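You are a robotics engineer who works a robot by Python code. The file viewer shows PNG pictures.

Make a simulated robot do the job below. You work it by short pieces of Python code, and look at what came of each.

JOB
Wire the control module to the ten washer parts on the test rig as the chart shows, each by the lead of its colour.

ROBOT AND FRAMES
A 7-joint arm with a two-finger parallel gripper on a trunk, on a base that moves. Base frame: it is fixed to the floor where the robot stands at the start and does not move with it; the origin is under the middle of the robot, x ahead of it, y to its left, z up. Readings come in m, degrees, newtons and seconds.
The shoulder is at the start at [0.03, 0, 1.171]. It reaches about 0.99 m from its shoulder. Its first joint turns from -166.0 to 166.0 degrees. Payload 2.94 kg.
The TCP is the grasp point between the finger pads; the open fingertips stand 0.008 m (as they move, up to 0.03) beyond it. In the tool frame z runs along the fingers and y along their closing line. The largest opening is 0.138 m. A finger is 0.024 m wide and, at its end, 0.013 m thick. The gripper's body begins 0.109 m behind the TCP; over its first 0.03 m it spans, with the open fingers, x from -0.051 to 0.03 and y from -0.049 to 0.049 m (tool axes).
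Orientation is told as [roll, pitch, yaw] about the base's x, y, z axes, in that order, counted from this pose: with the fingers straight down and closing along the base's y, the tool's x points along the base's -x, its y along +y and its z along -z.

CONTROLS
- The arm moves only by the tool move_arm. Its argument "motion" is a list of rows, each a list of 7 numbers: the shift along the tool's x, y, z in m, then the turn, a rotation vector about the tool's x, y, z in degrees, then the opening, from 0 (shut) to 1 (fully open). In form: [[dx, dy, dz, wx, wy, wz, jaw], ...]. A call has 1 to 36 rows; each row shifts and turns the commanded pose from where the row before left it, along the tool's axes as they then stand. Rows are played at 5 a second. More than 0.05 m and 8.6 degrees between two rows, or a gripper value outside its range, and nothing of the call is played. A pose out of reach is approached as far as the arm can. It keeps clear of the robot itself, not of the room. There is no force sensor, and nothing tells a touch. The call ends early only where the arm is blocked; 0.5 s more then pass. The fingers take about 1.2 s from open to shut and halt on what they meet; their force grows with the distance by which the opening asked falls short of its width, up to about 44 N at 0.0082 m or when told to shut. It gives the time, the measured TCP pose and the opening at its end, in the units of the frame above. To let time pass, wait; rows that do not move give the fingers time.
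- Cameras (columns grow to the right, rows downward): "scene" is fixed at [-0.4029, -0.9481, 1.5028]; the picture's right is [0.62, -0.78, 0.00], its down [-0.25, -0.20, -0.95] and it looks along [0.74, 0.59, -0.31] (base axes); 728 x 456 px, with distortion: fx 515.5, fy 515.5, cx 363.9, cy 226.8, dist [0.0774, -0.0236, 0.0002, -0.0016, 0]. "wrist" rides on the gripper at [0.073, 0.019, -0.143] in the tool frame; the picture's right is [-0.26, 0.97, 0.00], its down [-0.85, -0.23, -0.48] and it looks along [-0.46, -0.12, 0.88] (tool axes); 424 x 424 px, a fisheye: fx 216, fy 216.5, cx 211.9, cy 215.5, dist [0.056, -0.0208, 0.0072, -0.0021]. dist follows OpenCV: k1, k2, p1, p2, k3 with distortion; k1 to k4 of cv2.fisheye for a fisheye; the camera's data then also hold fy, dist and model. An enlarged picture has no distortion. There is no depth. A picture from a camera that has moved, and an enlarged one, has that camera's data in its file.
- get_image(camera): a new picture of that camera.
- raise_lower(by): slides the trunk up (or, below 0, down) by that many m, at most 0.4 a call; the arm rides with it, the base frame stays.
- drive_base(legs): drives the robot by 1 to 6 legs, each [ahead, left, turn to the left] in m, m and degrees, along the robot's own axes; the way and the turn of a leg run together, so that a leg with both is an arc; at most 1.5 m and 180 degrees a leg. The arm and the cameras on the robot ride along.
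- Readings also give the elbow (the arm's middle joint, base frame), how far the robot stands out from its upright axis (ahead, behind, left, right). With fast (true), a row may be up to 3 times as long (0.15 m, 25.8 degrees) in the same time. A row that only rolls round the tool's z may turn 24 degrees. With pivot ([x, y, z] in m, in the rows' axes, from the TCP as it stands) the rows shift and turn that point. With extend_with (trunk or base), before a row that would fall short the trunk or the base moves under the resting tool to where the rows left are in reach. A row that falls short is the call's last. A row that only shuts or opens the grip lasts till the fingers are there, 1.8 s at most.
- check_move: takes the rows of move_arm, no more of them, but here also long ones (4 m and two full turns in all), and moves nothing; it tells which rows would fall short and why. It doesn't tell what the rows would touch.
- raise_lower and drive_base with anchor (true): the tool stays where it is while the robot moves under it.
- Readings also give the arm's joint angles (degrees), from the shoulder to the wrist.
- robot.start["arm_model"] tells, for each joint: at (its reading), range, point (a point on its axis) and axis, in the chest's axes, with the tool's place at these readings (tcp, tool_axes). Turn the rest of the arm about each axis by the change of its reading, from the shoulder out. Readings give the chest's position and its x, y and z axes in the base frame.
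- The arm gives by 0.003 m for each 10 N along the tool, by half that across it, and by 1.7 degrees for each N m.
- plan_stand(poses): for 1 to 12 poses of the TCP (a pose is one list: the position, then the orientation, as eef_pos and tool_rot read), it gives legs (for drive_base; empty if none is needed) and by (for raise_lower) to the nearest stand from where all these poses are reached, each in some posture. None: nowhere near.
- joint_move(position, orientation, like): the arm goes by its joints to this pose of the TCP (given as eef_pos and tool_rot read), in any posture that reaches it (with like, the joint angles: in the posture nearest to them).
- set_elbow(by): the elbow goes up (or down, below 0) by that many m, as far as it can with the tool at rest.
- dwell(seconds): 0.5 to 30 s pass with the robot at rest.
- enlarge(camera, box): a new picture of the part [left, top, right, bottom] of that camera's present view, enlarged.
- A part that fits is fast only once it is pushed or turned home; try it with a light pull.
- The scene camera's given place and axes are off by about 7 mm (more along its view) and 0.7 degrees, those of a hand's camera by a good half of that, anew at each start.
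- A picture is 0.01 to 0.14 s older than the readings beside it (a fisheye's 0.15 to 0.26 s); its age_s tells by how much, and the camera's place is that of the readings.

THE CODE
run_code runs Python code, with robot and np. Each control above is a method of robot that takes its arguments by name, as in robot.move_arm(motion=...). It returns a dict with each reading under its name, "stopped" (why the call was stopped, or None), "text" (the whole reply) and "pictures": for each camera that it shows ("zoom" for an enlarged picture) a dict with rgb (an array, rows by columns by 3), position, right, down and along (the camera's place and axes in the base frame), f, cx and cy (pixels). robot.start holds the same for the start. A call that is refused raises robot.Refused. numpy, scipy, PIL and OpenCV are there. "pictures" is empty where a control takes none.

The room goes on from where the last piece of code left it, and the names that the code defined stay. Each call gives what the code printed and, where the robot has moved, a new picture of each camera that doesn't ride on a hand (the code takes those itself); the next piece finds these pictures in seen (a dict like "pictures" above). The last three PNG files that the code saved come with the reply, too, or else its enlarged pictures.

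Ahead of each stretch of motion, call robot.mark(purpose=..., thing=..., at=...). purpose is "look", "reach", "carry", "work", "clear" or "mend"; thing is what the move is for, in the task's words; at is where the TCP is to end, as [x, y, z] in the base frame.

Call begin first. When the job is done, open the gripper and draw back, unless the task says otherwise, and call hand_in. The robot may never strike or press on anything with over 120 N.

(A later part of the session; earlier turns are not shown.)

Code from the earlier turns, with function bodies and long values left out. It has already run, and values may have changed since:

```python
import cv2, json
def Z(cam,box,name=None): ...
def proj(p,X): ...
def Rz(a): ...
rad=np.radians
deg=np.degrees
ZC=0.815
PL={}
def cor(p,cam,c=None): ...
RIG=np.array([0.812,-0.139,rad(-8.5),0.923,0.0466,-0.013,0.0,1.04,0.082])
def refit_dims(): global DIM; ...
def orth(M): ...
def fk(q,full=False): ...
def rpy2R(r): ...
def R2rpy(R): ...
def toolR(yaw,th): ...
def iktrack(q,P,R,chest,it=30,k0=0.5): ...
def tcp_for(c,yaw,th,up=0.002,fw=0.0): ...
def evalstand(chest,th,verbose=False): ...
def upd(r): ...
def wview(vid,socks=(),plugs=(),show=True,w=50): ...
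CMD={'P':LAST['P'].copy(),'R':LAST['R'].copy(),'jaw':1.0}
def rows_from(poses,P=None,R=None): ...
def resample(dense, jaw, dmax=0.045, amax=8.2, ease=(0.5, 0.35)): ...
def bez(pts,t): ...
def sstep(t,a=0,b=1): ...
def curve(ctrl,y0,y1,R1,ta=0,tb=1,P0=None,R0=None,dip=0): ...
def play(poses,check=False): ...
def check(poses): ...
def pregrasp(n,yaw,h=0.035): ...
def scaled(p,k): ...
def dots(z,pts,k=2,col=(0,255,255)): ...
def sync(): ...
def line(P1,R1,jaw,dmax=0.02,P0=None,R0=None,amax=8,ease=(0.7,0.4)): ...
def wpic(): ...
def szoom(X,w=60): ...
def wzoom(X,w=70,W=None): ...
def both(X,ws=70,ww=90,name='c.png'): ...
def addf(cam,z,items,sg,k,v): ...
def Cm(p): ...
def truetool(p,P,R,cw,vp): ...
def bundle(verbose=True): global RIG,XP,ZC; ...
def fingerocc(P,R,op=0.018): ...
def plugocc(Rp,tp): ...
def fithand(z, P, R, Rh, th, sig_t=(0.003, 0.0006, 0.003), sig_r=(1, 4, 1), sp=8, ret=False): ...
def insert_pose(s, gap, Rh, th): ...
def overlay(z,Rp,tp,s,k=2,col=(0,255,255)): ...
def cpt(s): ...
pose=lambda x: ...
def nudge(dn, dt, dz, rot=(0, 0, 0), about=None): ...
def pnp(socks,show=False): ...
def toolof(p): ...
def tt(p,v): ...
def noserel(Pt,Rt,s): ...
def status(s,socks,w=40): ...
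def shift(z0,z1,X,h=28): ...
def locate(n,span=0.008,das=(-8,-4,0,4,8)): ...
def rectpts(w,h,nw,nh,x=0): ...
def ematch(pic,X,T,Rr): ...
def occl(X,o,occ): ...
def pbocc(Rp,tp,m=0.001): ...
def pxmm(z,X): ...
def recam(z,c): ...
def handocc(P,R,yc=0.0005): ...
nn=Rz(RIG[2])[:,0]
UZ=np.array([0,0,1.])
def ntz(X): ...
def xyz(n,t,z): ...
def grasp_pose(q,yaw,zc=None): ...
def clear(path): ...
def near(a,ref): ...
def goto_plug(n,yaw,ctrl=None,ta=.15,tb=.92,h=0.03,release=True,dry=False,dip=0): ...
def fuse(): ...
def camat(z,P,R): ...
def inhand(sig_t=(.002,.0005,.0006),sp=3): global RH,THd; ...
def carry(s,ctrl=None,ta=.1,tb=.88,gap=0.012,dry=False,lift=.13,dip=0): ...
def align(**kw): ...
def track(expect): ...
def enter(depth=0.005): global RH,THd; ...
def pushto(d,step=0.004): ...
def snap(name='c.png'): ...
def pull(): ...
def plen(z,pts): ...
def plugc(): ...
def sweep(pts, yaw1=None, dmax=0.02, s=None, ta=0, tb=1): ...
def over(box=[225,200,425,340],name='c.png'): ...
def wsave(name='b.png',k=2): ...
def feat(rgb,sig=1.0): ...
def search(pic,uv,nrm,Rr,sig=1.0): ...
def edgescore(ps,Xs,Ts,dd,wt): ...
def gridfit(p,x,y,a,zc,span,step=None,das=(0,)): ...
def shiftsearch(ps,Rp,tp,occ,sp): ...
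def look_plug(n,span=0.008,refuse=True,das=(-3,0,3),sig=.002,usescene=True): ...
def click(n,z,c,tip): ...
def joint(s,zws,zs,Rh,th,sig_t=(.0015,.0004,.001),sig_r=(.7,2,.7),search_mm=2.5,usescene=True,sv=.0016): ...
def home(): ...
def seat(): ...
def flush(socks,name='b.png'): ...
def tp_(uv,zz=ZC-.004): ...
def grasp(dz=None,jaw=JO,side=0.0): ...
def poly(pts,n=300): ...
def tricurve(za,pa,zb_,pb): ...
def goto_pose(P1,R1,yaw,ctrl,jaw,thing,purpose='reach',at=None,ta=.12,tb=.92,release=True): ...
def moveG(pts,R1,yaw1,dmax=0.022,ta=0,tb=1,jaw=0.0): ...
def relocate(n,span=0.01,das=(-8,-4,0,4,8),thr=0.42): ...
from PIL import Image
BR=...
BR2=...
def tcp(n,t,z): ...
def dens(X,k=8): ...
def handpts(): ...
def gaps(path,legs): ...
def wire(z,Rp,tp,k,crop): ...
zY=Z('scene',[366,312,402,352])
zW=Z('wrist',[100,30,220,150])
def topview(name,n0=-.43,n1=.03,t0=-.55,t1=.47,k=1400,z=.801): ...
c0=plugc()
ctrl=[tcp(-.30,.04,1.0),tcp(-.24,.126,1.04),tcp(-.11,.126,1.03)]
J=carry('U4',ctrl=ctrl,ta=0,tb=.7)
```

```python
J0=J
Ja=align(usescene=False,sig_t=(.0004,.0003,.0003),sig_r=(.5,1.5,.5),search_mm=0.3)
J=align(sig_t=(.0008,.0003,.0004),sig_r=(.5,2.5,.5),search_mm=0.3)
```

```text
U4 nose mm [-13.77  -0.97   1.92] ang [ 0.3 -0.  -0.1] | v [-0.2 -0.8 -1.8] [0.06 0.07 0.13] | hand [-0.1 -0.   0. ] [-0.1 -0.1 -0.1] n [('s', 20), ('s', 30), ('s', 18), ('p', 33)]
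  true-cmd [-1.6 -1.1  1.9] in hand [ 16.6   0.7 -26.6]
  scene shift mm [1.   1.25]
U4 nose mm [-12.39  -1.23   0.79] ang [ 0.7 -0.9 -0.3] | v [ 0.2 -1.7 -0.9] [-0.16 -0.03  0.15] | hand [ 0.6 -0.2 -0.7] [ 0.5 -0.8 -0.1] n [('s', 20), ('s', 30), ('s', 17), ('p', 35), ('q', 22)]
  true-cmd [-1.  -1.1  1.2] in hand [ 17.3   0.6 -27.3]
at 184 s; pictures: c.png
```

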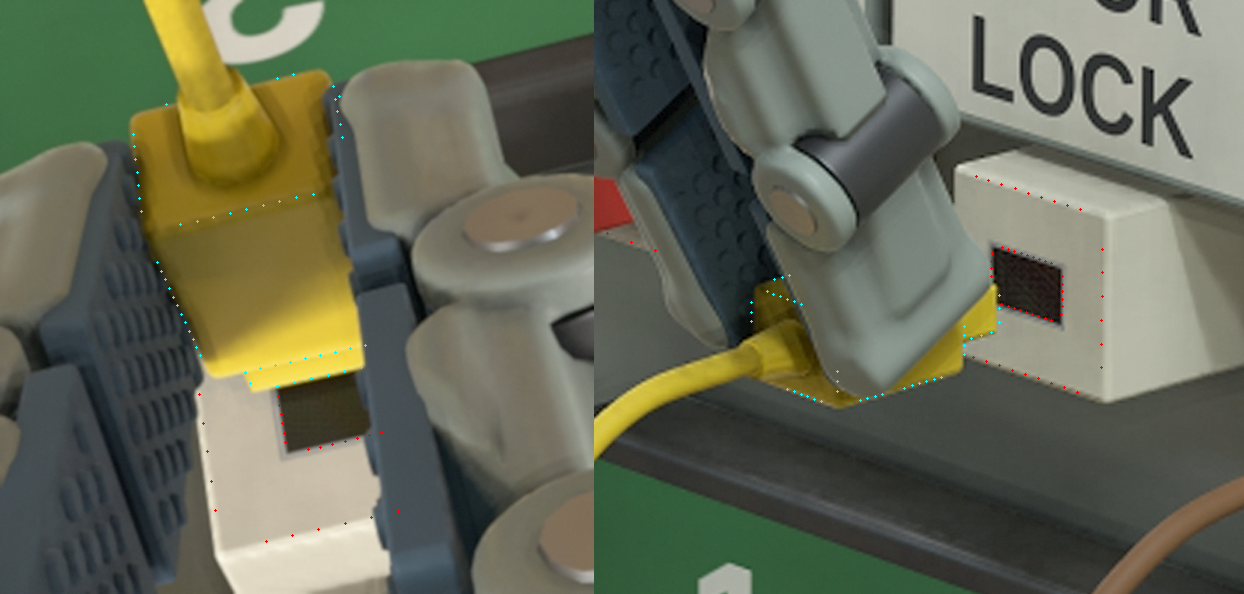

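```python
J['e'][2]=0.001
print(seat());topview('c.png');wsave('a.png')
```

```text
t 185.3 pos [0.7912, -0.0043, 1.0517] rot [-0.4, -28.7, -8.2] open 0.018 q [1.7, 29.3, 11.0, 86.3, -21.0, 38.7, 28.4] chest [0.1009, -0.0402, 1.1113]  
  rows 5 err mm [-3.8  0.1  0.9] deg [0.2 0.2 0.1]
  depth 1.6 mm, height 1.1 mm (match 0.99), commanded 5.0
t 186.2 pos [0.7991, -0.006, 1.0523] rot [-0.6, -28.2, -8.3] open 0.018 q [1.8, 30.8, 11.1, 83.8, -20.7, 40.2, 27.8] chest [0.1005, -0.0403, 1.1113]  
  rows 3 err mm [-5.8  0.1  1.5] deg [ 0.1  0.7 -0.1]
  depth 8.9 mm, height 1.4 mm (match 0.98), commanded 15.0
t 187.4 pos [0.7986, -0.005, 1.052] rot [-0.5, -29.3, -8.2] open 0.018 q [1.4, 29.6, 10.6, 86.0, -21.4, 37.9, 28.7] chest [0.1026, -0.0395, 1.1112]  
  rows 2 err mm [ 2.6 -0.4  1.2] deg [ 0.  -0.4  0.1]
  depth 8.8 mm, height 0.6 mm (match 0.99), commanded 6.0
  holds
True
at 187 s; pictures: scene, b.png, c.png, a.png
```

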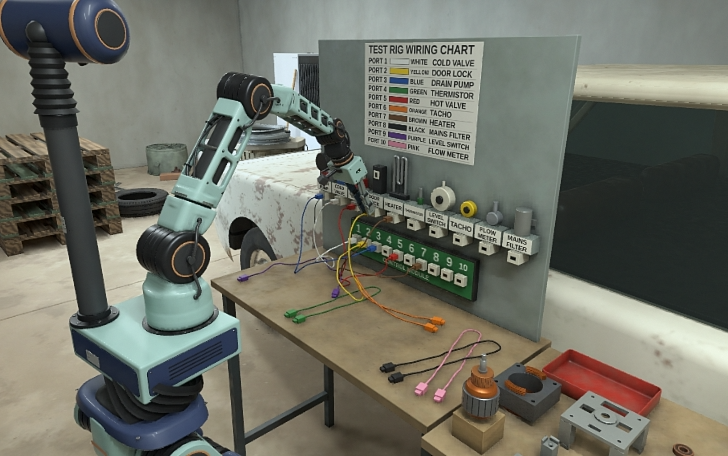

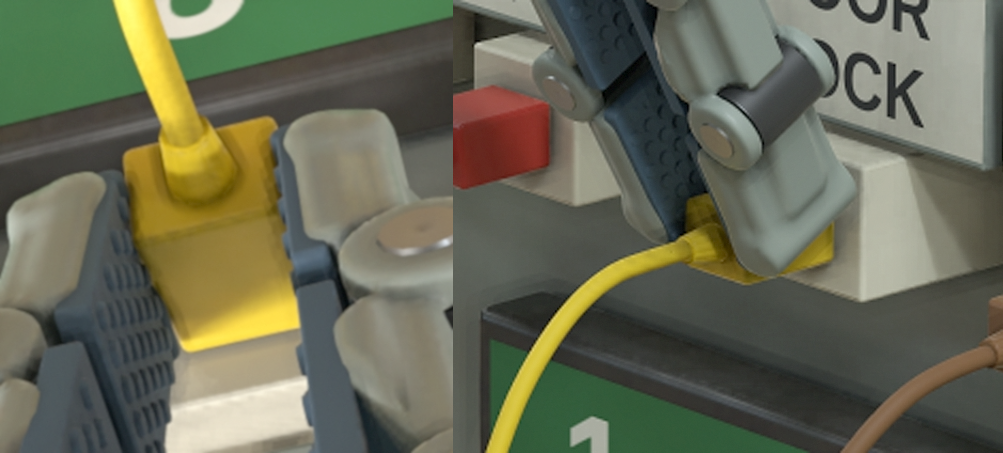

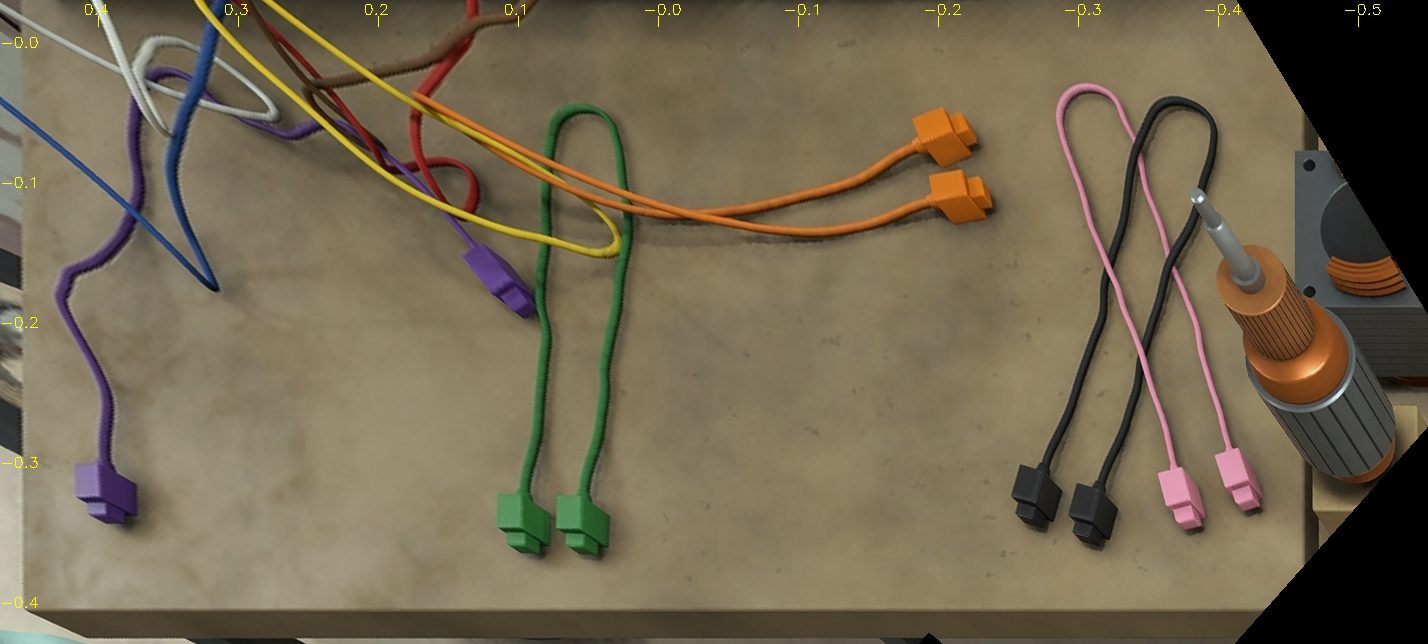

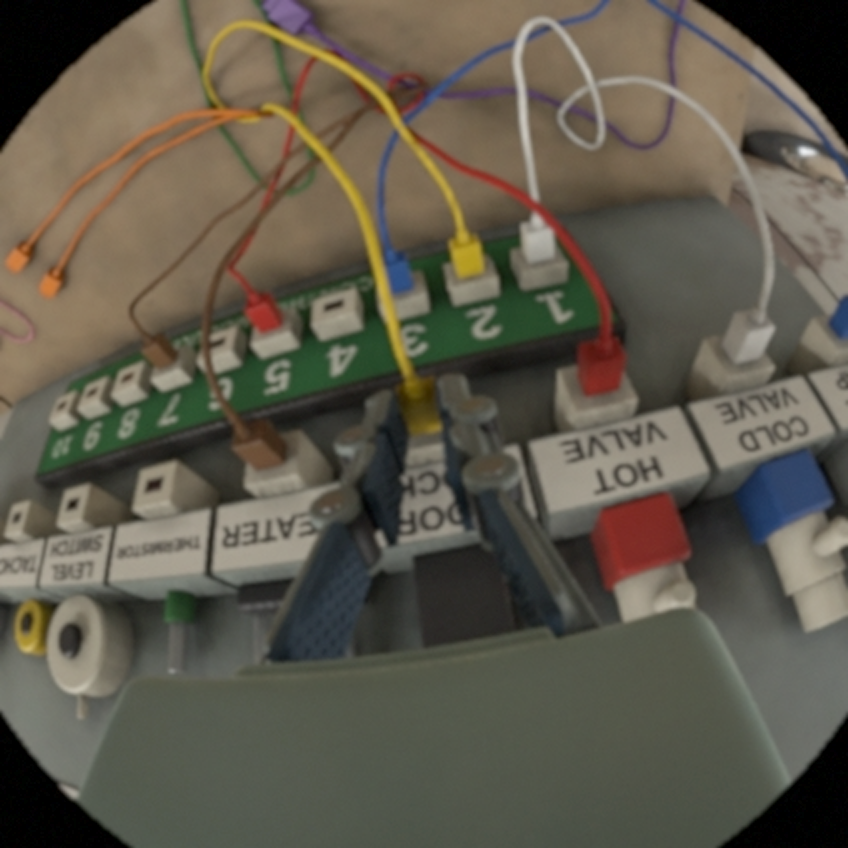

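```python
for n,(a,b,y) in {'orange1':(-.079,-.209,-77),'orange2':(-.122,-.219,-86)}.items():
    PL[n]=np.r_[xyz(a,b,0)[:2],RIG[2]+rad(y)];relocate(n,0.012,(-16,-12,-8,-4,0,4,8,12,16));print(np.round(ntz(np.r_[PL[n][:2],ZC]),3),deg(PL[n][2]-RIG[2]))
    Image.open('b.png').save(n+'.png')
Image.fromarray(np.hstack([np.array(Image.open(n+'.png')) for n in('orange1','orange2')])).save('b.png')
zS=Z('scene',[320,200,460,340]);Image.fromarray(cv2.resize(zS['rgb'],None,fx=2,fy=2,interpolation=cv2.INTER_CUBIC)).save('c.png')
```

```text
orange1 moved mm [ 3.3 -0.6] deg 8.4 score 0.71
[-0.076 -0.209  0.806] -68.61572781214154
orange2 moved mm [ 3.8 -1.7] deg 7.1 score 0.67
[-0.118 -0.22   0.806] -78.86848561723734
at 187 s; pictures: orange2.png, b.png, c.png
```

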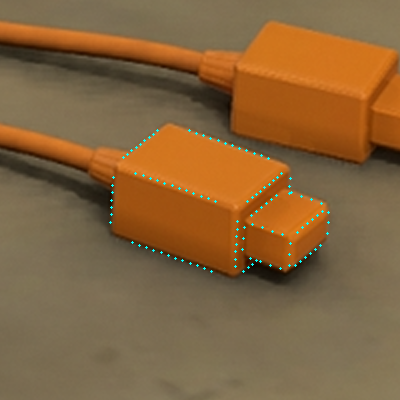

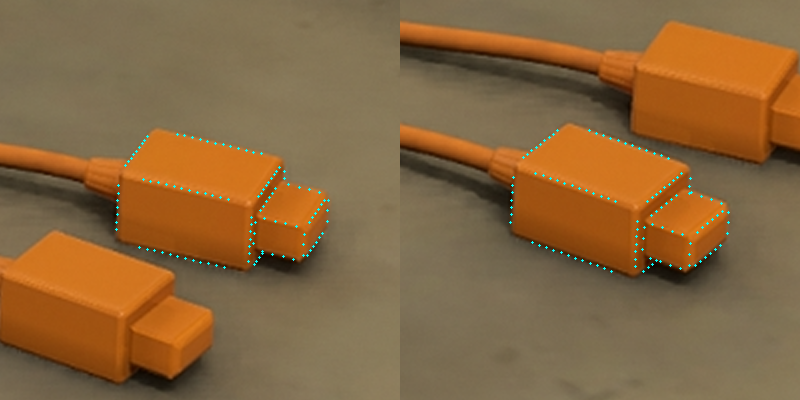

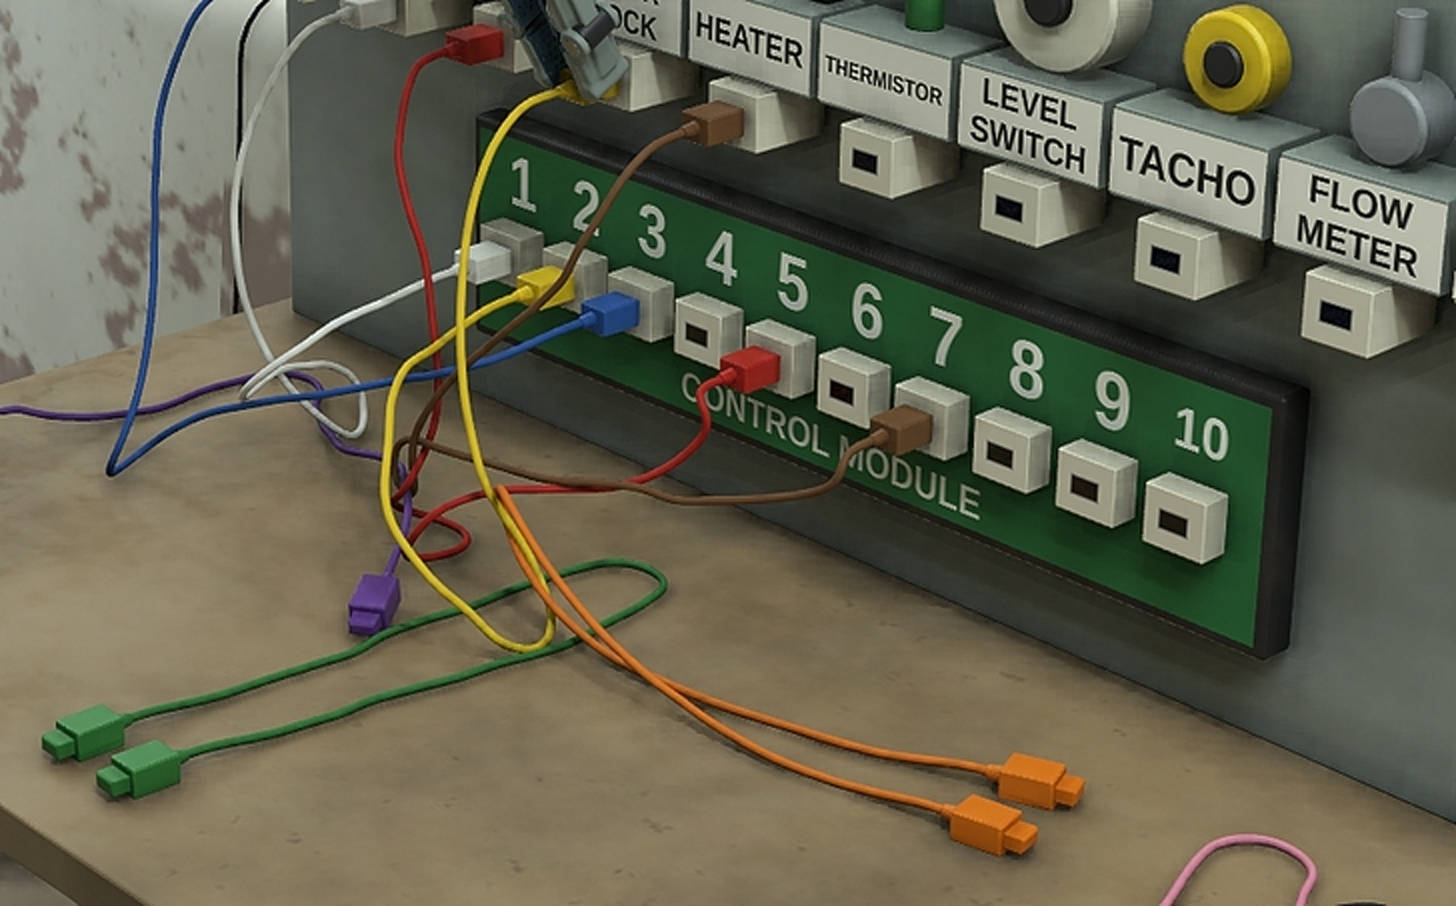

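```python
Pg,_=grasp_pose(PL['orange1'],PL['orange1'][2])
ctrl=[tcp(-.12,.11,1.09),tcp(-.2,-.08,1.08),Pg+UZ*.13-nn*.03]
path=goto_plug('orange1',near(PL['orange1'][2],rad(-78)),ctrl=ctrl,ta=.15,dry=True);gaps(path,{'brown':BR,'brownlow':BR2})
```

```text
19 rows
max n, min z {'wrist': (np.float64(-0.078), np.float64(1.033)), 'body': (np.float64(-0.036), np.float64(0.926)), 'cam': (np.float64(-0.094), np.float64(0.923)), 'tip': (np.float64(-0.005), np.float64(0.821))}
check: every row is in reach
[-0.024  0.127  1.023] {'brown': 61, 'brownlow': 173}
[-0.028  0.127  1.03 ] {'brown': 62, 'brownlow': 179}
[-0.034  0.127  1.042] {'brown': 63, 'brownlow': 189}
[-0.054  0.12   1.051] {'brown': 61, 'brownlow': 194}
[-0.08   0.101  1.06 ] {'brown': 57, 'brownlow': 200}
[-0.1    0.074  1.064] {'brown': 54, 'brownlow': 204}
[-0.116  0.043  1.062] {'brown': 50, 'brownlow': 201}
[-0.127  0.011  1.056] {'brown': 65, 'brownlow': 183}
[-0.134 -0.022  1.046] {'brown': 77, 'brownlow': 167}
[-0.138 -0.053  1.033] {'brown': 98, 'brownlow': 152}
[-0.137 -0.083  1.016] {'brown': 119, 'brownlow': 141}
[-0.134 -0.111  0.997] {'brown': 129, 'brownlow': 129}
[-0.128 -0.136  0.975] {'brown': 136, 'brownlow': 115}
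[-0.119 -0.158  0.951] {'brown': 129, 'brownlow': 105}
[-0.11  -0.177  0.925] {'brown': 108, 'brownlow': 102}
[-0.099 -0.191  0.897] {'brown': 91, 'brownlow': 93}
[-0.089 -0.2    0.867] {'brown': 71, 'brownlow': 79}
[-0.081 -0.203  0.846] {'brown': 72, 'brownlow': 66}
[-0.078 -0.203  0.835] {'brown': 75, 'brownlow': 56}
at 187 s; pictures: scene
```

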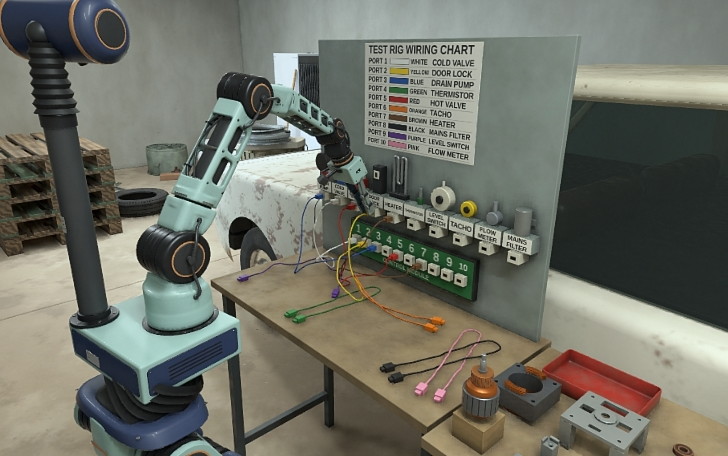

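```python
goto_plug('orange1',near(PL['orange1'][2],rad(-78)),ctrl=ctrl,ta=.15)
look_plug('orange1')
```

```text
19 rows
max n, min z {'wrist': (np.float64(-0.078), np.float64(1.033)), 'body': (np.float64(-0.036), np.float64(0.926)), 'cam': (np.float64(-0.094), np.float64(0.923)), 'tip': (np.float64(-0.005), np.float64(0.821))}
check: every row is in reach
t 188.9 pos [0.7845, -0.002, 1.0728] rot [-0.5, -28.8, -8.3] open 0.031 q [1.8, 27.1, 11.3, 86.5, -20.2, 40.5, 27.8] chest [0.1014, -0.0378, 1.1111]  
  rows 3 err mm [-1.   0.9  2.7] deg [ 0.1  0.1 -0. ]
t 192.6 pos [0.7029, -0.3049, 0.8637] rot [-0.2, -31.9, -77.6] open 0.031 q [2.9, 48.9, -14.6, 88.9, -33.4, 34.2, 92.6] chest [0.1015, -0.0378, 1.1109]  
  rows 16 err mm [2.2 1.1 1.1] deg [0.1 0.2 0.2]
fuse: cmd [-1.5 -0.6 -0.6] read [0.7 0.5 0.5] pic [0.7 0.1 0.1]
orange1 wrist - scene mm [-0.5  0.3] deg -0.9 score 0.68
  free-height fit: offset mm [ 0.6  0.2 -0.9] yaw -78.8
at 193 s; pictures: scene, c.png
```

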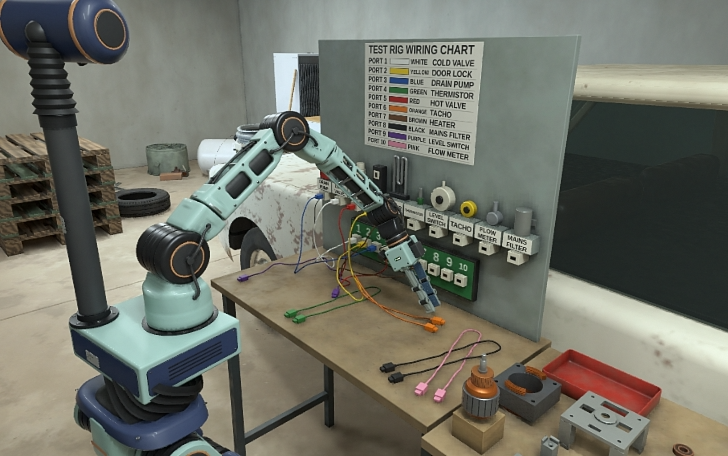

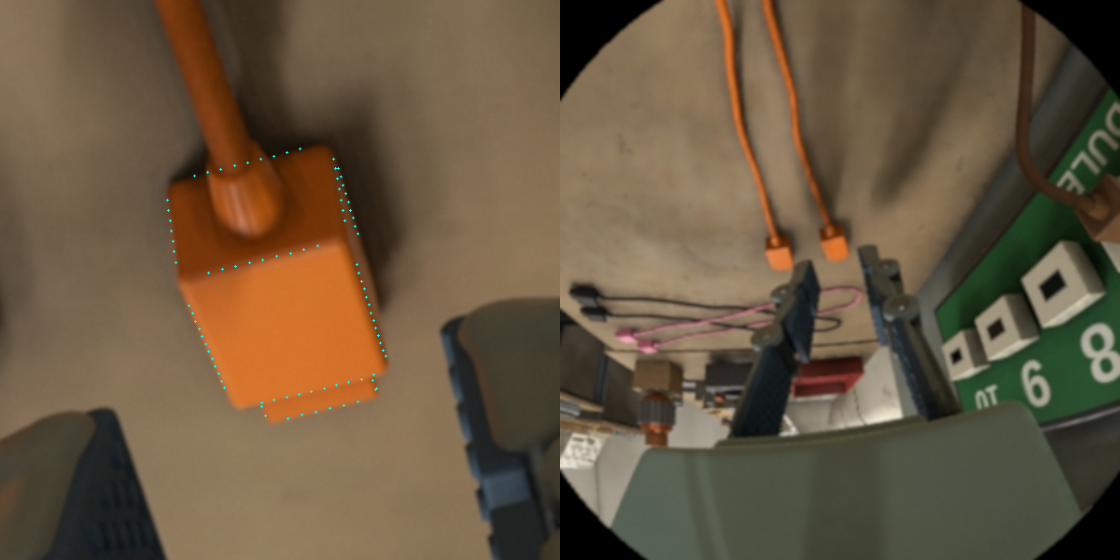

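```python
grasp()
ctrl=[CMD['P']+UZ*.08-nn*.01,tcp(-.13,-.12,.93),tcp(-.12,-.03,.925),tcp(-.075,-.024,.908)]
path=carry('P6',ctrl=ctrl,ta=.08,tb=.7,dry=True);gaps(path,{'brown':BR,'brownlow':BR2})
J=carry('P6',ctrl=ctrl,ta=.08,tb=.7);over([300,200,480,350],'a.png')
```

```text
grasp dz -0.5
t 194.2 pos [0.7045, -0.3136, 0.8332] rot [0.4, -31.8, -79.3] open 0.018 q [3.3, 52.9, -15.5, 87.3, -32.8, 32.1, 94.4] chest [0.1015, -0.0378, 1.1109]  
  rows 4 err mm [1.6 0.3 1.1] deg [ 0.3 -0.3 -0.3]
in hand [ 16.9   0.1 -27.7] [-0.5 -0.8 -0.2]
14 rows -79 -> -9
max n, min z {'wrist': (np.float64(-0.074), np.float64(1.015)), 'body': (np.float64(-0.043), np.float64(0.908)), 'cam': (np.float64(-0.09), np.float64(0.904)), 'tip': (np.float64(-0.014), np.float64(0.803))}
check: every row is in reach
[-0.078 -0.209  0.817] {'brown': 87, 'brownlow': 47}
[-0.084 -0.202  0.842] {'brown': 77, 'brownlow': 67}
[-0.09  -0.19   0.862] {'brown': 88, 'brownlow': 75}
[-0.096 -0.173  0.879] {'brown': 108, 'brownlow': 76}
[-0.101 -0.154  0.892] {'brown': 116, 'brownlow': 74}
[-0.105 -0.133  0.902] {'brown': 114, 'brownlow': 63}
[-0.107 -0.111  0.909] {'brown': 112, 'brownlow': 54}
[-0.106 -0.09   0.913] {'brown': 101, 'brownlow': 50}
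[-0.102 -0.071  0.915] {'brown': 88, 'brownlow': 39}
[-0.096 -0.054  0.915] {'brown': 75, 'brownlow': 36}
[-0.085 -0.039  0.913] {'brown': 61, 'brownlow': 37}
[-0.061 -0.026  0.908] {'brown': 41, 'brownlow': 30}
[-0.042 -0.024  0.905] {'brown': 36, 'brownlow': 22}
[-0.032 -0.024  0.904] {'brown': 31, 'brownlow': 23}
14 rows -79 -> -9
max n, min z {'wrist': (np.float64(-0.074), np.float64(1.015)), 'body': (np.float64(-0.043), np.float64(0.908)), 'cam': (np.float64(-0.09), np.float64(0.904)), 'tip': (np.float64(-0.014), np.float64(0.803))}
check: every row is in reach
t 197.5 pos [0.7608, -0.1526, 0.933] rot [0.5, -31.3, -9.2] open 0.018 q [28.0, 35.7, 22.8, 101.7, -40.3, 16.6, 32.3] chest [0.1013, -0.0398, 1.111]  
  rows 14 err mm [-1.6 -0.9  0.8] deg [-0.  -0.1  0.1]
  scene shift mm [-0.25  0.  ]
P6 nose mm [-14.27  -0.5    0.75] ang [0.3 0.6 0.1] | v [-0.7  0.1 -1.6] [0.07 0.15 0.11] | hand [ 0.3  0.1 -0.3] [ 0.2  0.8 -0. ] n [('s', 21), ('s', 73), ('s', 52), ('p', 38), ('q', 18)]
  true-cmd [-2.6 -0.8  1.3] in hand [ 17.1   0.2 -28.1]
at 197 s; pictures: scene, b.png, c.png, a.png
```

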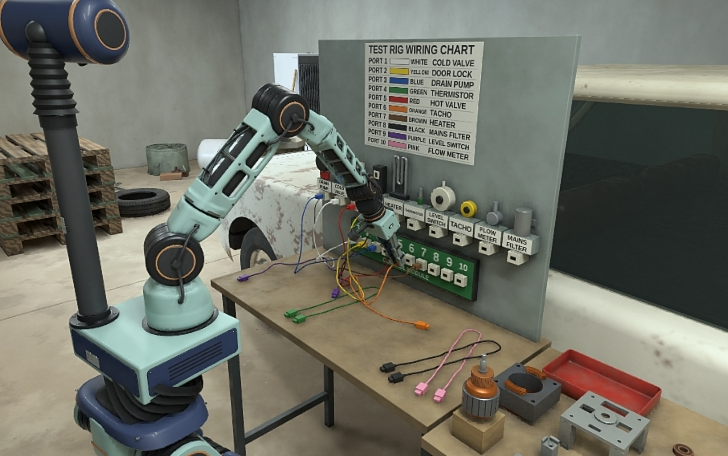

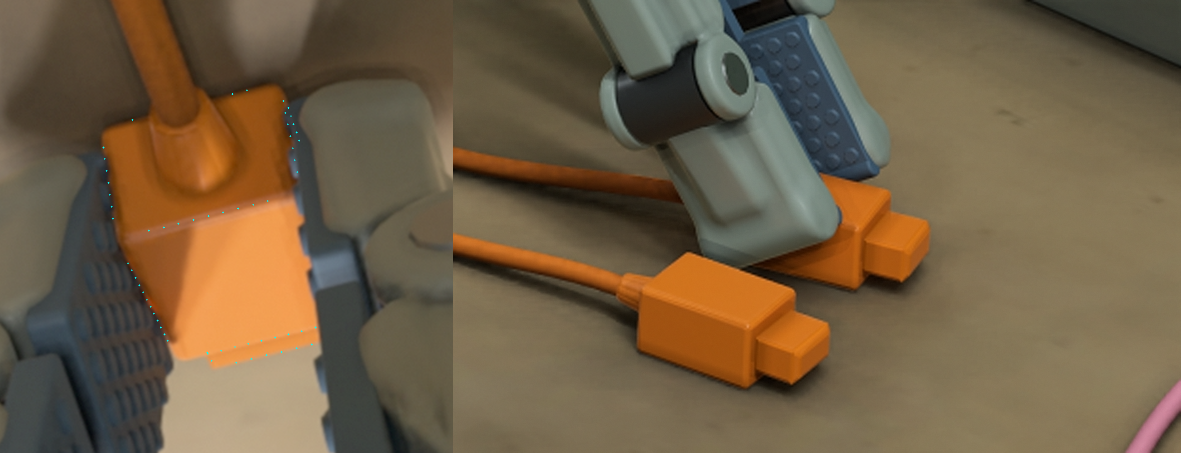

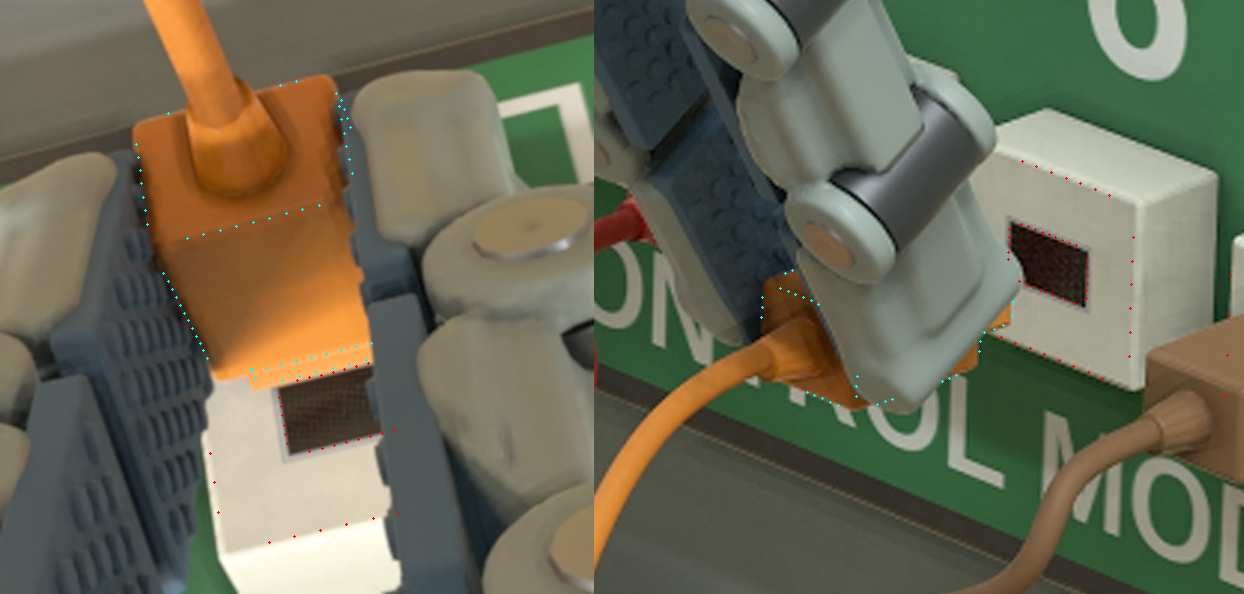

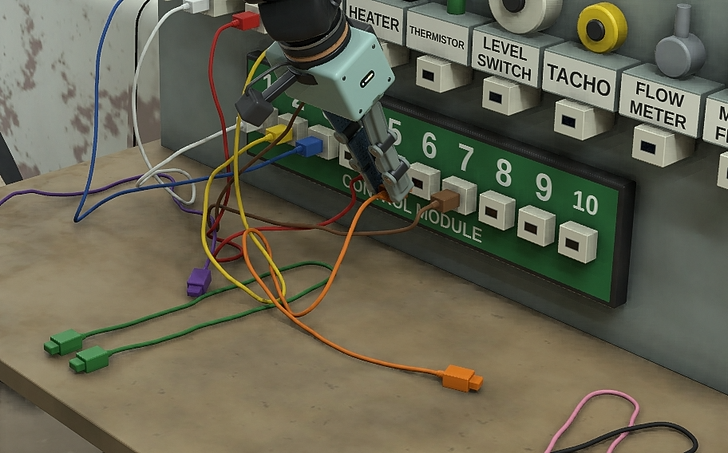

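```python
print(seat());topview('c.png')
```

```text
t 198.9 pos [0.7779, -0.1544, 0.9314] rot [0.5, -31.4, -9.2] open 0.018 q [27.6, 38.1, 23.1, 97.9, -40.0, 18.1, 31.4] chest [0.101, -0.0398, 1.111]  
  rows 5 err mm [-3.5 -0.3  0.1] deg [0.2 0.1 0.2]
  depth 2.0 mm, height 0.0 mm (match 1.00), commanded 5.0
t 199.6 pos [0.7847, -0.1551, 0.9313] rot [0.3, -31.2, -9.1] open 0.018 q [27.6, 39.3, 23.7, 95.9, -39.6, 19.5, 30.5] chest [0.1002, -0.0397, 1.1098]  
  rows 3 err mm [-6.5  0.6  0. ] deg [0.1 0.3 0.2]
  depth 8.6 mm, height 0.2 mm (match 0.99), commanded 15.0
t 200.4 pos [0.7844, -0.1551, 0.9309] rot [0.6, -32.0, -9.3] open 0.018 q [27.1, 38.5, 22.6, 97.3, -40.0, 17.7, 31.5] chest [0.1013, -0.0403, 1.1117]  
  rows 2 err mm [ 2.  -0.8 -0.4] deg [ 0.2 -0.5  0.2]
  depth 8.3 mm, height -0.4 mm (match 0.99), commanded 6.0
  holds
True
at 200 s; pictures: scene, b.png, c.png
```

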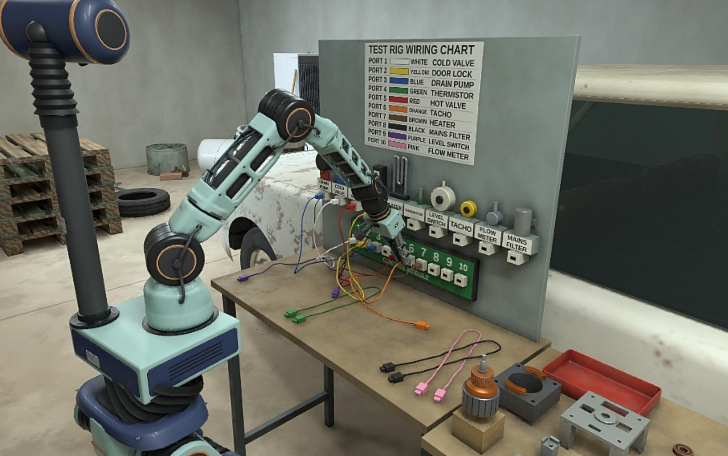

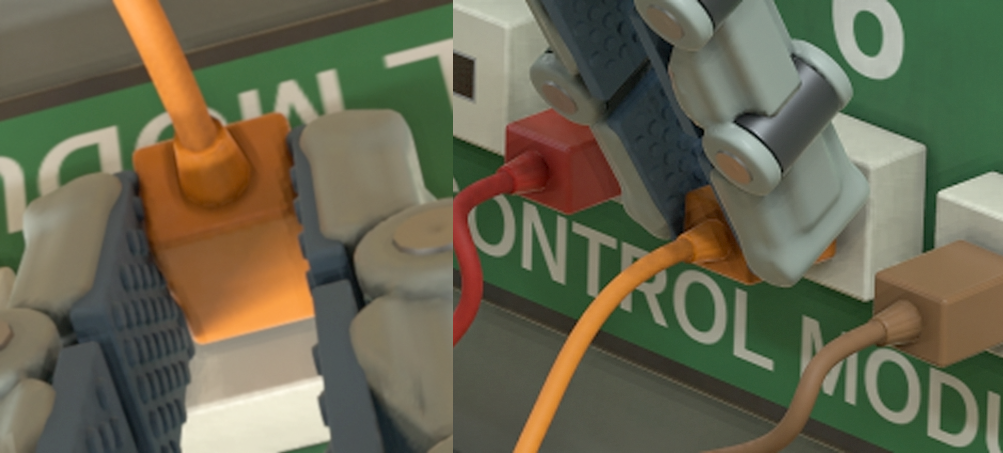

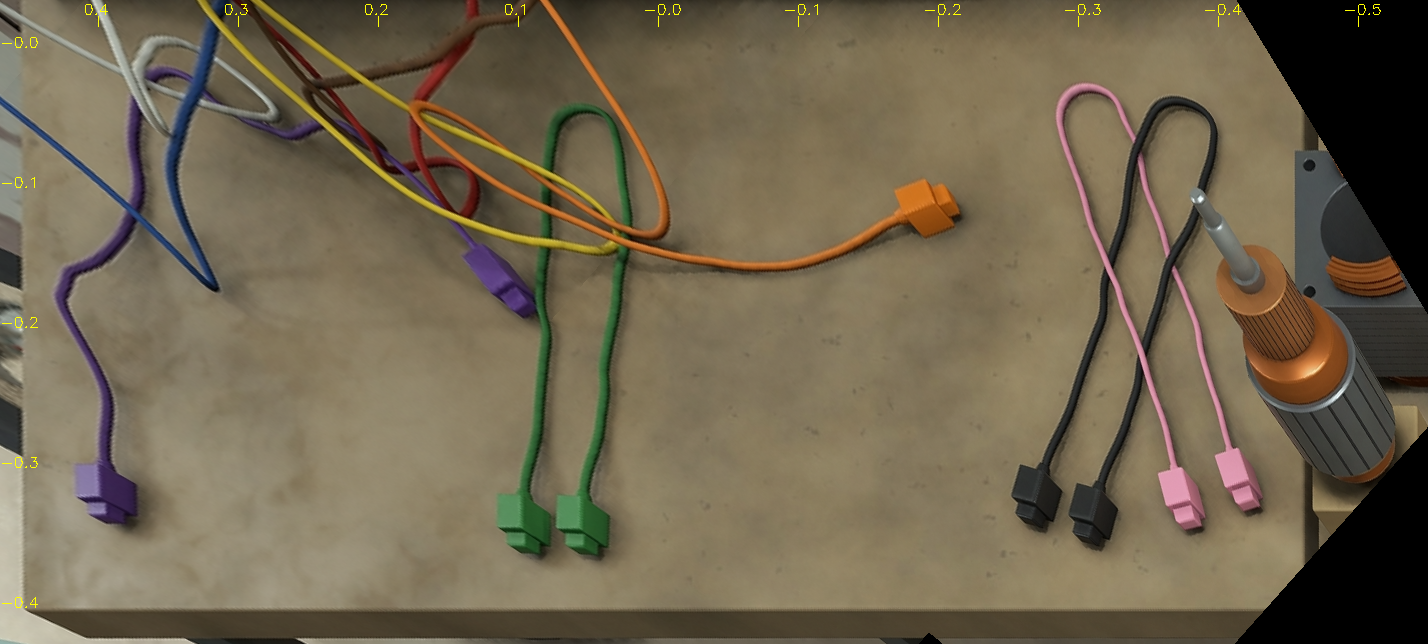

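```python
PL['orange2']=np.r_[xyz(-.124,-.197,0)[:2],RIG[2]+rad(-58)];relocate('orange2',0.012,(-16,-12,-8,-4,0,4,8,12,16));print(np.round(ntz(np.r_[PL['orange2'][:2],ZC]),3),deg(PL['orange2'][2]-RIG[2]))
Pg,_=grasp_pose(PL['orange2'],PL['orange2'][2])
ctrl=[tcp(-.085,-.04,.965),tcp(-.14,-.13,.95),Pg+UZ*.09-nn*.01]
path=goto_plug('orange2',near(PL['orange2'][2],rad(-70)),ctrl=ctrl,ta=.15,dry=True);gaps(path,{'brown':BR,'brownlow':BR2})
```

```text
orange2 moved mm [-2.   0.6] deg -11.1 score 0.69
[-0.126 -0.197  0.806] -69.0827989958807
15 rows
max n, min z {'wrist': (np.float64(-0.111), np.float64(1.033)), 'body': (np.float64(-0.031), np.float64(0.926)), 'cam': (np.float64(-0.143), np.float64(0.923)), 'tip': (np.float64(0.007), np.float64(0.821))}
check: every row is in reach
[-0.012 -0.023  0.903] {'brown': 26, 'brownlow': 27}
[-0.016 -0.023  0.91 ] {'brown': 27, 'brownlow': 27}
[-0.023 -0.023  0.922] {'brown': 31, 'brownlow': 30}
[-0.042 -0.031  0.933] {'brown': 38, 'brownlow': 37}
[-0.066 -0.048  0.942] {'brown': 61, 'brownlow': 44}
[-0.083 -0.068  0.944] {'brown': 80, 'brownlow': 47}
[-0.098 -0.09   0.942] {'brown': 101, 'brownlow': 61}
[-0.11  -0.112  0.936] {'brown': 119, 'brownlow': 73}
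[-0.119 -0.133  0.926] {'brown': 132, 'brownlow': 83}
[-0.126 -0.152  0.914] {'brown': 133, 'brownlow': 93}
[-0.13  -0.168  0.899] {'brown': 134, 'brownlow': 103}
[-0.131 -0.18   0.881] {'brown': 122, 'brownlow': 102}
[-0.132 -0.188  0.862] {'brown': 100, 'brownlow': 97}
[-0.13  -0.191  0.846] {'brown': 90, 'brownlow': 89}
[-0.129 -0.19   0.835] {'brown': 90, 'brownlow': 85}
at 200 s; pictures: scene, b.png
```

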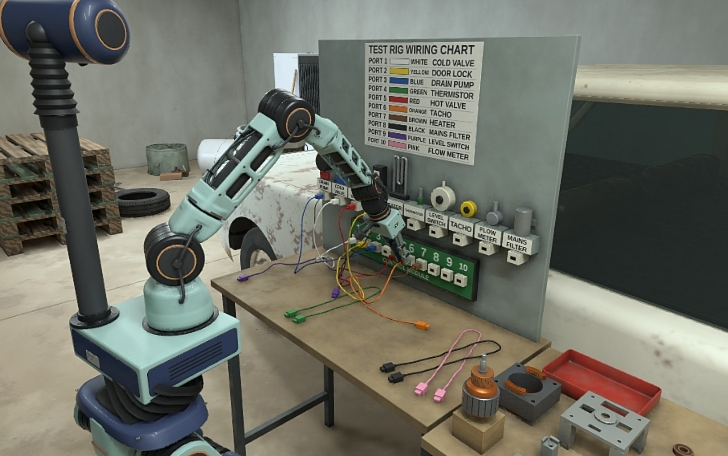

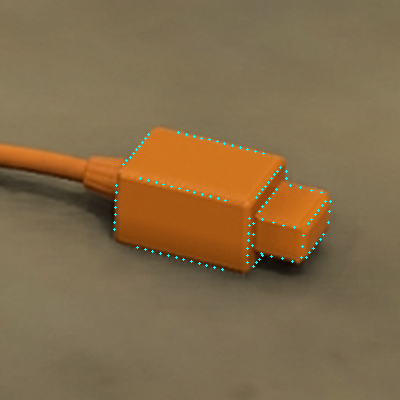

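```python
goto_plug('orange2',near(PL['orange2'][2],rad(-70)),ctrl=ctrl,ta=.15)
look_plug('orange2')
```

```text
15 rows
max n, min z {'wrist': (np.float64(-0.111), np.float64(1.033)), 'body': (np.float64(-0.031), np.float64(0.926)), 'cam': (np.float64(-0.143), np.float64(0.923)), 'tip': (np.float64(0.007), np.float64(0.821))}
check: every row is in reach
t 201.7 pos [0.7702, -0.153, 0.9508] rot [0.1, -31.8, -9.0] open 0.0307 q [29.8, 35.5, 26.0, 99.6, -41.4, 19.7, 32.6] chest [0.1011, -0.0402, 1.1101]  
  rows 3 err mm [-0.8 -0.5  0.8] deg [-0.2 -0.2  0.2]
t 204.6 pos [0.6516, -0.2871, 0.8649] rot [0.1, -32.1, -78.5] open 0.0307 q [1.9, 42.8, -13.3, 101.4, -43.2, 30.7, 104.2] chest [0.1011, -0.04, 1.1105]  
  rows 12 err mm [-1.5 -1.4  2.3] deg [-0.1 -0.1 -0.1]
fuse: cmd [ 0.6  1.2 -0.9] read [-0.8 -0.2  1.4] pic [ 0.2 -1.  -0.5]
orange2 wrist - scene mm [-0.4  2. ] deg -0.5 score 0.66
  free-height fit: offset mm [ 0.2  1.9 -0.6] yaw -78.9
at 205 s; pictures: scene, c.png
```

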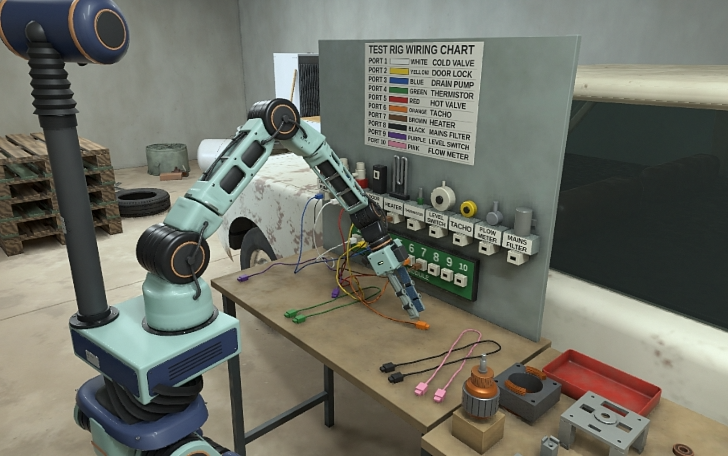

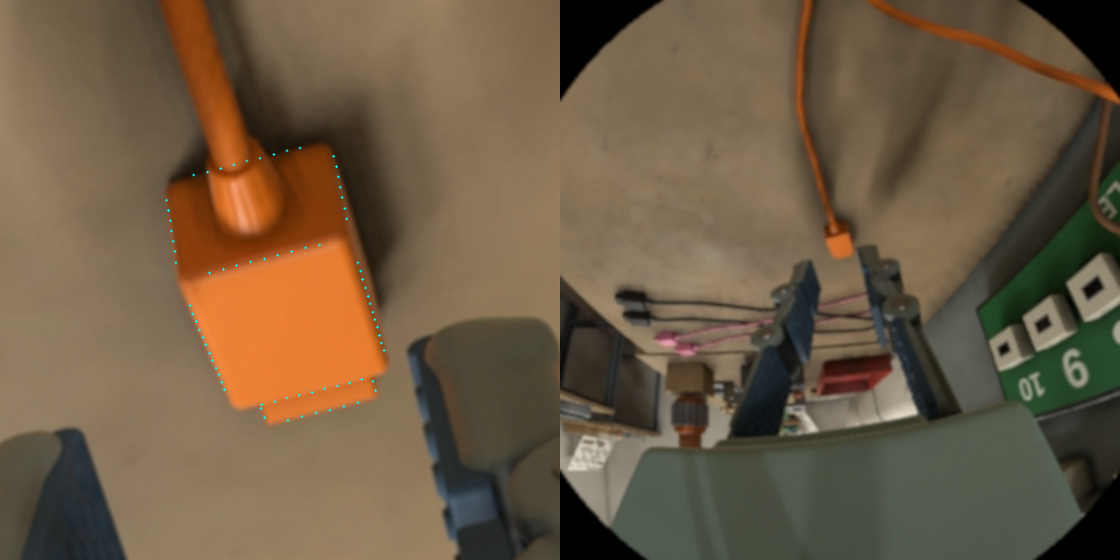

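```python
grasp()
ctrl=[CMD['P']+UZ*.09,tcp(-.16,-.27,1.0),tcp(-.13,-.225,1.035),tcp(-.085,-.21,1.026)]
J=carry('U8',ctrl=ctrl,ta=.08,tb=.75);over([300,190,500,350],'a.png')
```

```text
grasp dz -0.3
t 206.3 pos [0.6575, -0.291, 0.8327] rot [0.1, -32.1, -79.0] open 0.0181 q [1.7, 47.6, -14.4, 99.3, -43.3, 28.5, 106.1] chest [0.101, -0.0401, 1.1105]  
  rows 4 err mm [0.7 2.  0.4] deg [-0.1 -0.1 -0. ]
in hand [ 17.8   0.1 -26.9] [-0.3 -0.5 -0.1]
14 rows -79 -> -9
max n, min z {'wrist': (np.float64(-0.121), np.float64(1.016)), 'body': (np.float64(-0.063), np.float64(0.908)), 'cam': (np.float64(-0.137), np.float64(0.905)), 'tip': (np.float64(-0.025), np.float64(0.803))}
check: every row is in reach
t 209.7 pos [0.721, -0.3321, 1.0519] rot [0.4, -31.4, -9.2] open 0.0181 q [58.7, 32.9, 39.1, 89.5, -16.2, 34.3, -9.7] chest [0.1032, -0.0399, 1.1116]  
  rows 14 err mm [-0.3  1.1  0.7] deg [0.1 0.1 0.2]
  scene shift mm [-0.25  0.  ]
U8 nose mm [-13.39   0.35   0.62] ang [ 0.3 -0.6  0.1] | v [-1.2  0.6 -1.2] [-0.06  0.17  0.08] | hand [ 0.   0.1 -0.2] [ 0.1 -0.6 -0.2] n [('s', 20), ('s', 58), ('s', 40), ('p', 37), ('q', 14)]
  true-cmd [-1.5  0.   0.5] in hand [ 17.8   0.3 -27.1]
at 210 s; pictures: scene, b.png, c.png, a.png
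```

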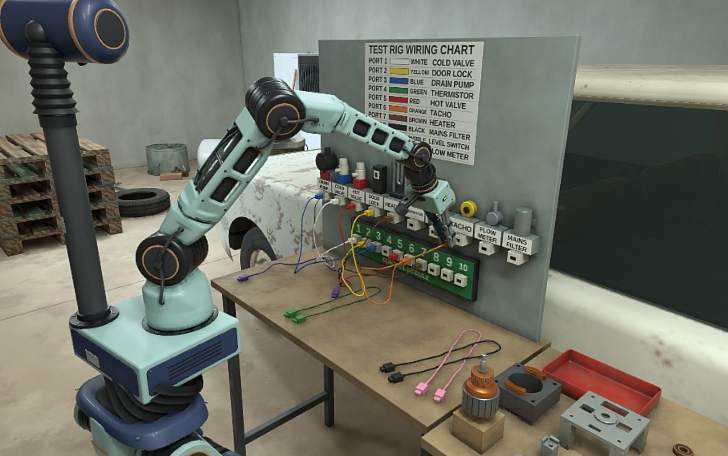

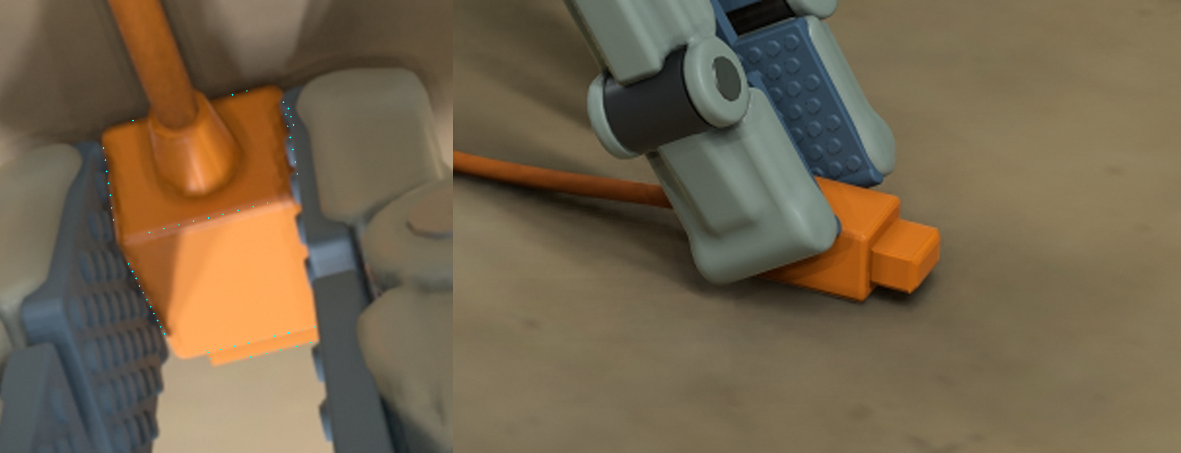

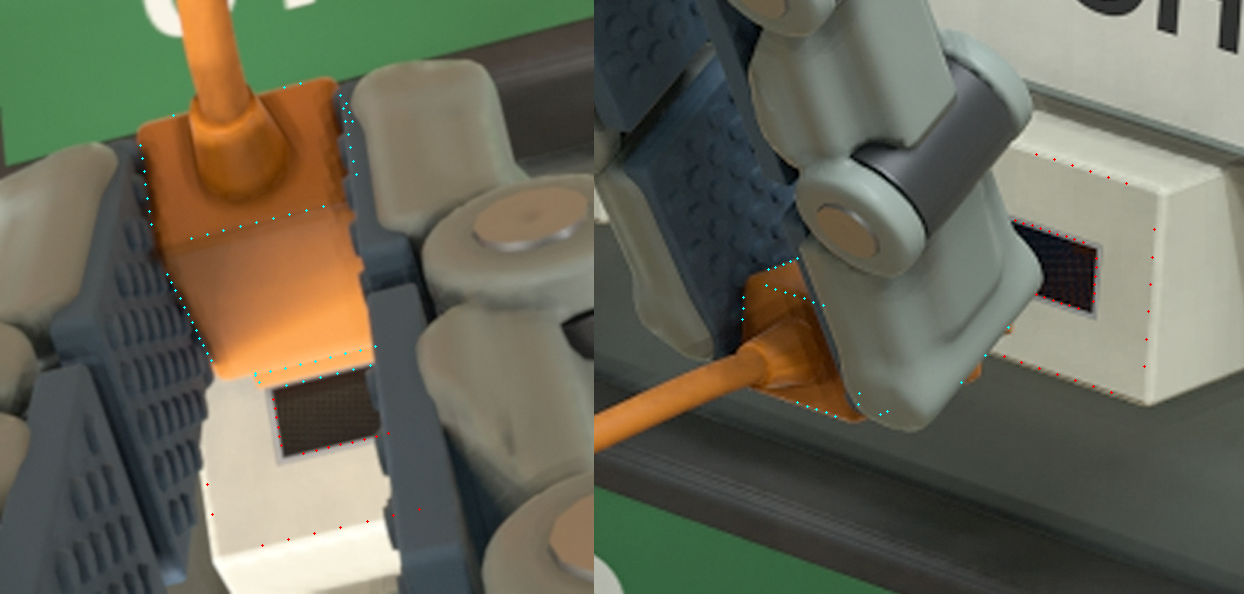

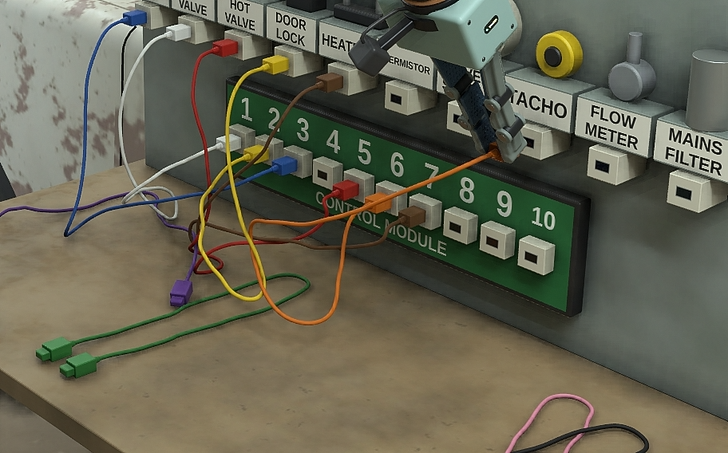

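```python
print(seat());zS=Z('scene',[320,190,480,330]);Image.fromarray(cv2.resize(zS['rgb'],None,fx=2,fy=2,interpolation=cv2.INTER_CUBIC)).save('c.png');wsave('a.png');W=wpic()
```

```text
t 211.0 pos [0.7364, -0.3361, 1.0509] rot [0.5, -31.1, -9.3] open 0.0181 q [56.5, 35.6, 38.9, 85.0, -18.5, 36.8, -7.9] chest [0.1008, -0.0408, 1.1101]  
  rows 5 err mm [-3.2  0.3  0.1] deg [0.4 0.1 0.2]
  depth 2.3 mm, height 0.9 mm (match 0.99), commanded 5.0
t 211.8 pos [0.7439, -0.3367, 1.0508] rot [0.5, -30.8, -9.3] open 0.0181 q [55.3, 36.8, 38.4, 82.9, -18.9, 38.0, -7.7] chest [0.0996, -0.0397, 1.111]  
  rows 3 err mm [-5.5  1.3 -0. ] deg [0.4 0.4 0.2]
  depth 9.3 mm, height 0.9 mm (match 0.99), commanded 15.0
t 212.7 pos [0.7434, -0.3355, 1.052] rot [0.4, -31.9, -9.4] open 0.0181 q [56.2, 35.9, 38.7, 84.7, -18.5, 36.0, -7.9] chest [0.1012, -0.0408, 1.1111]  
  rows 2 err mm [2.8 1.1 1.2] deg [ 0.1 -0.7  0. ]
  depth 8.8 mm, height 0.3 mm (match 0.99), commanded 6.0
  holds
True
at 213 s; pictures: scene, b.png, c.png, a.png
```

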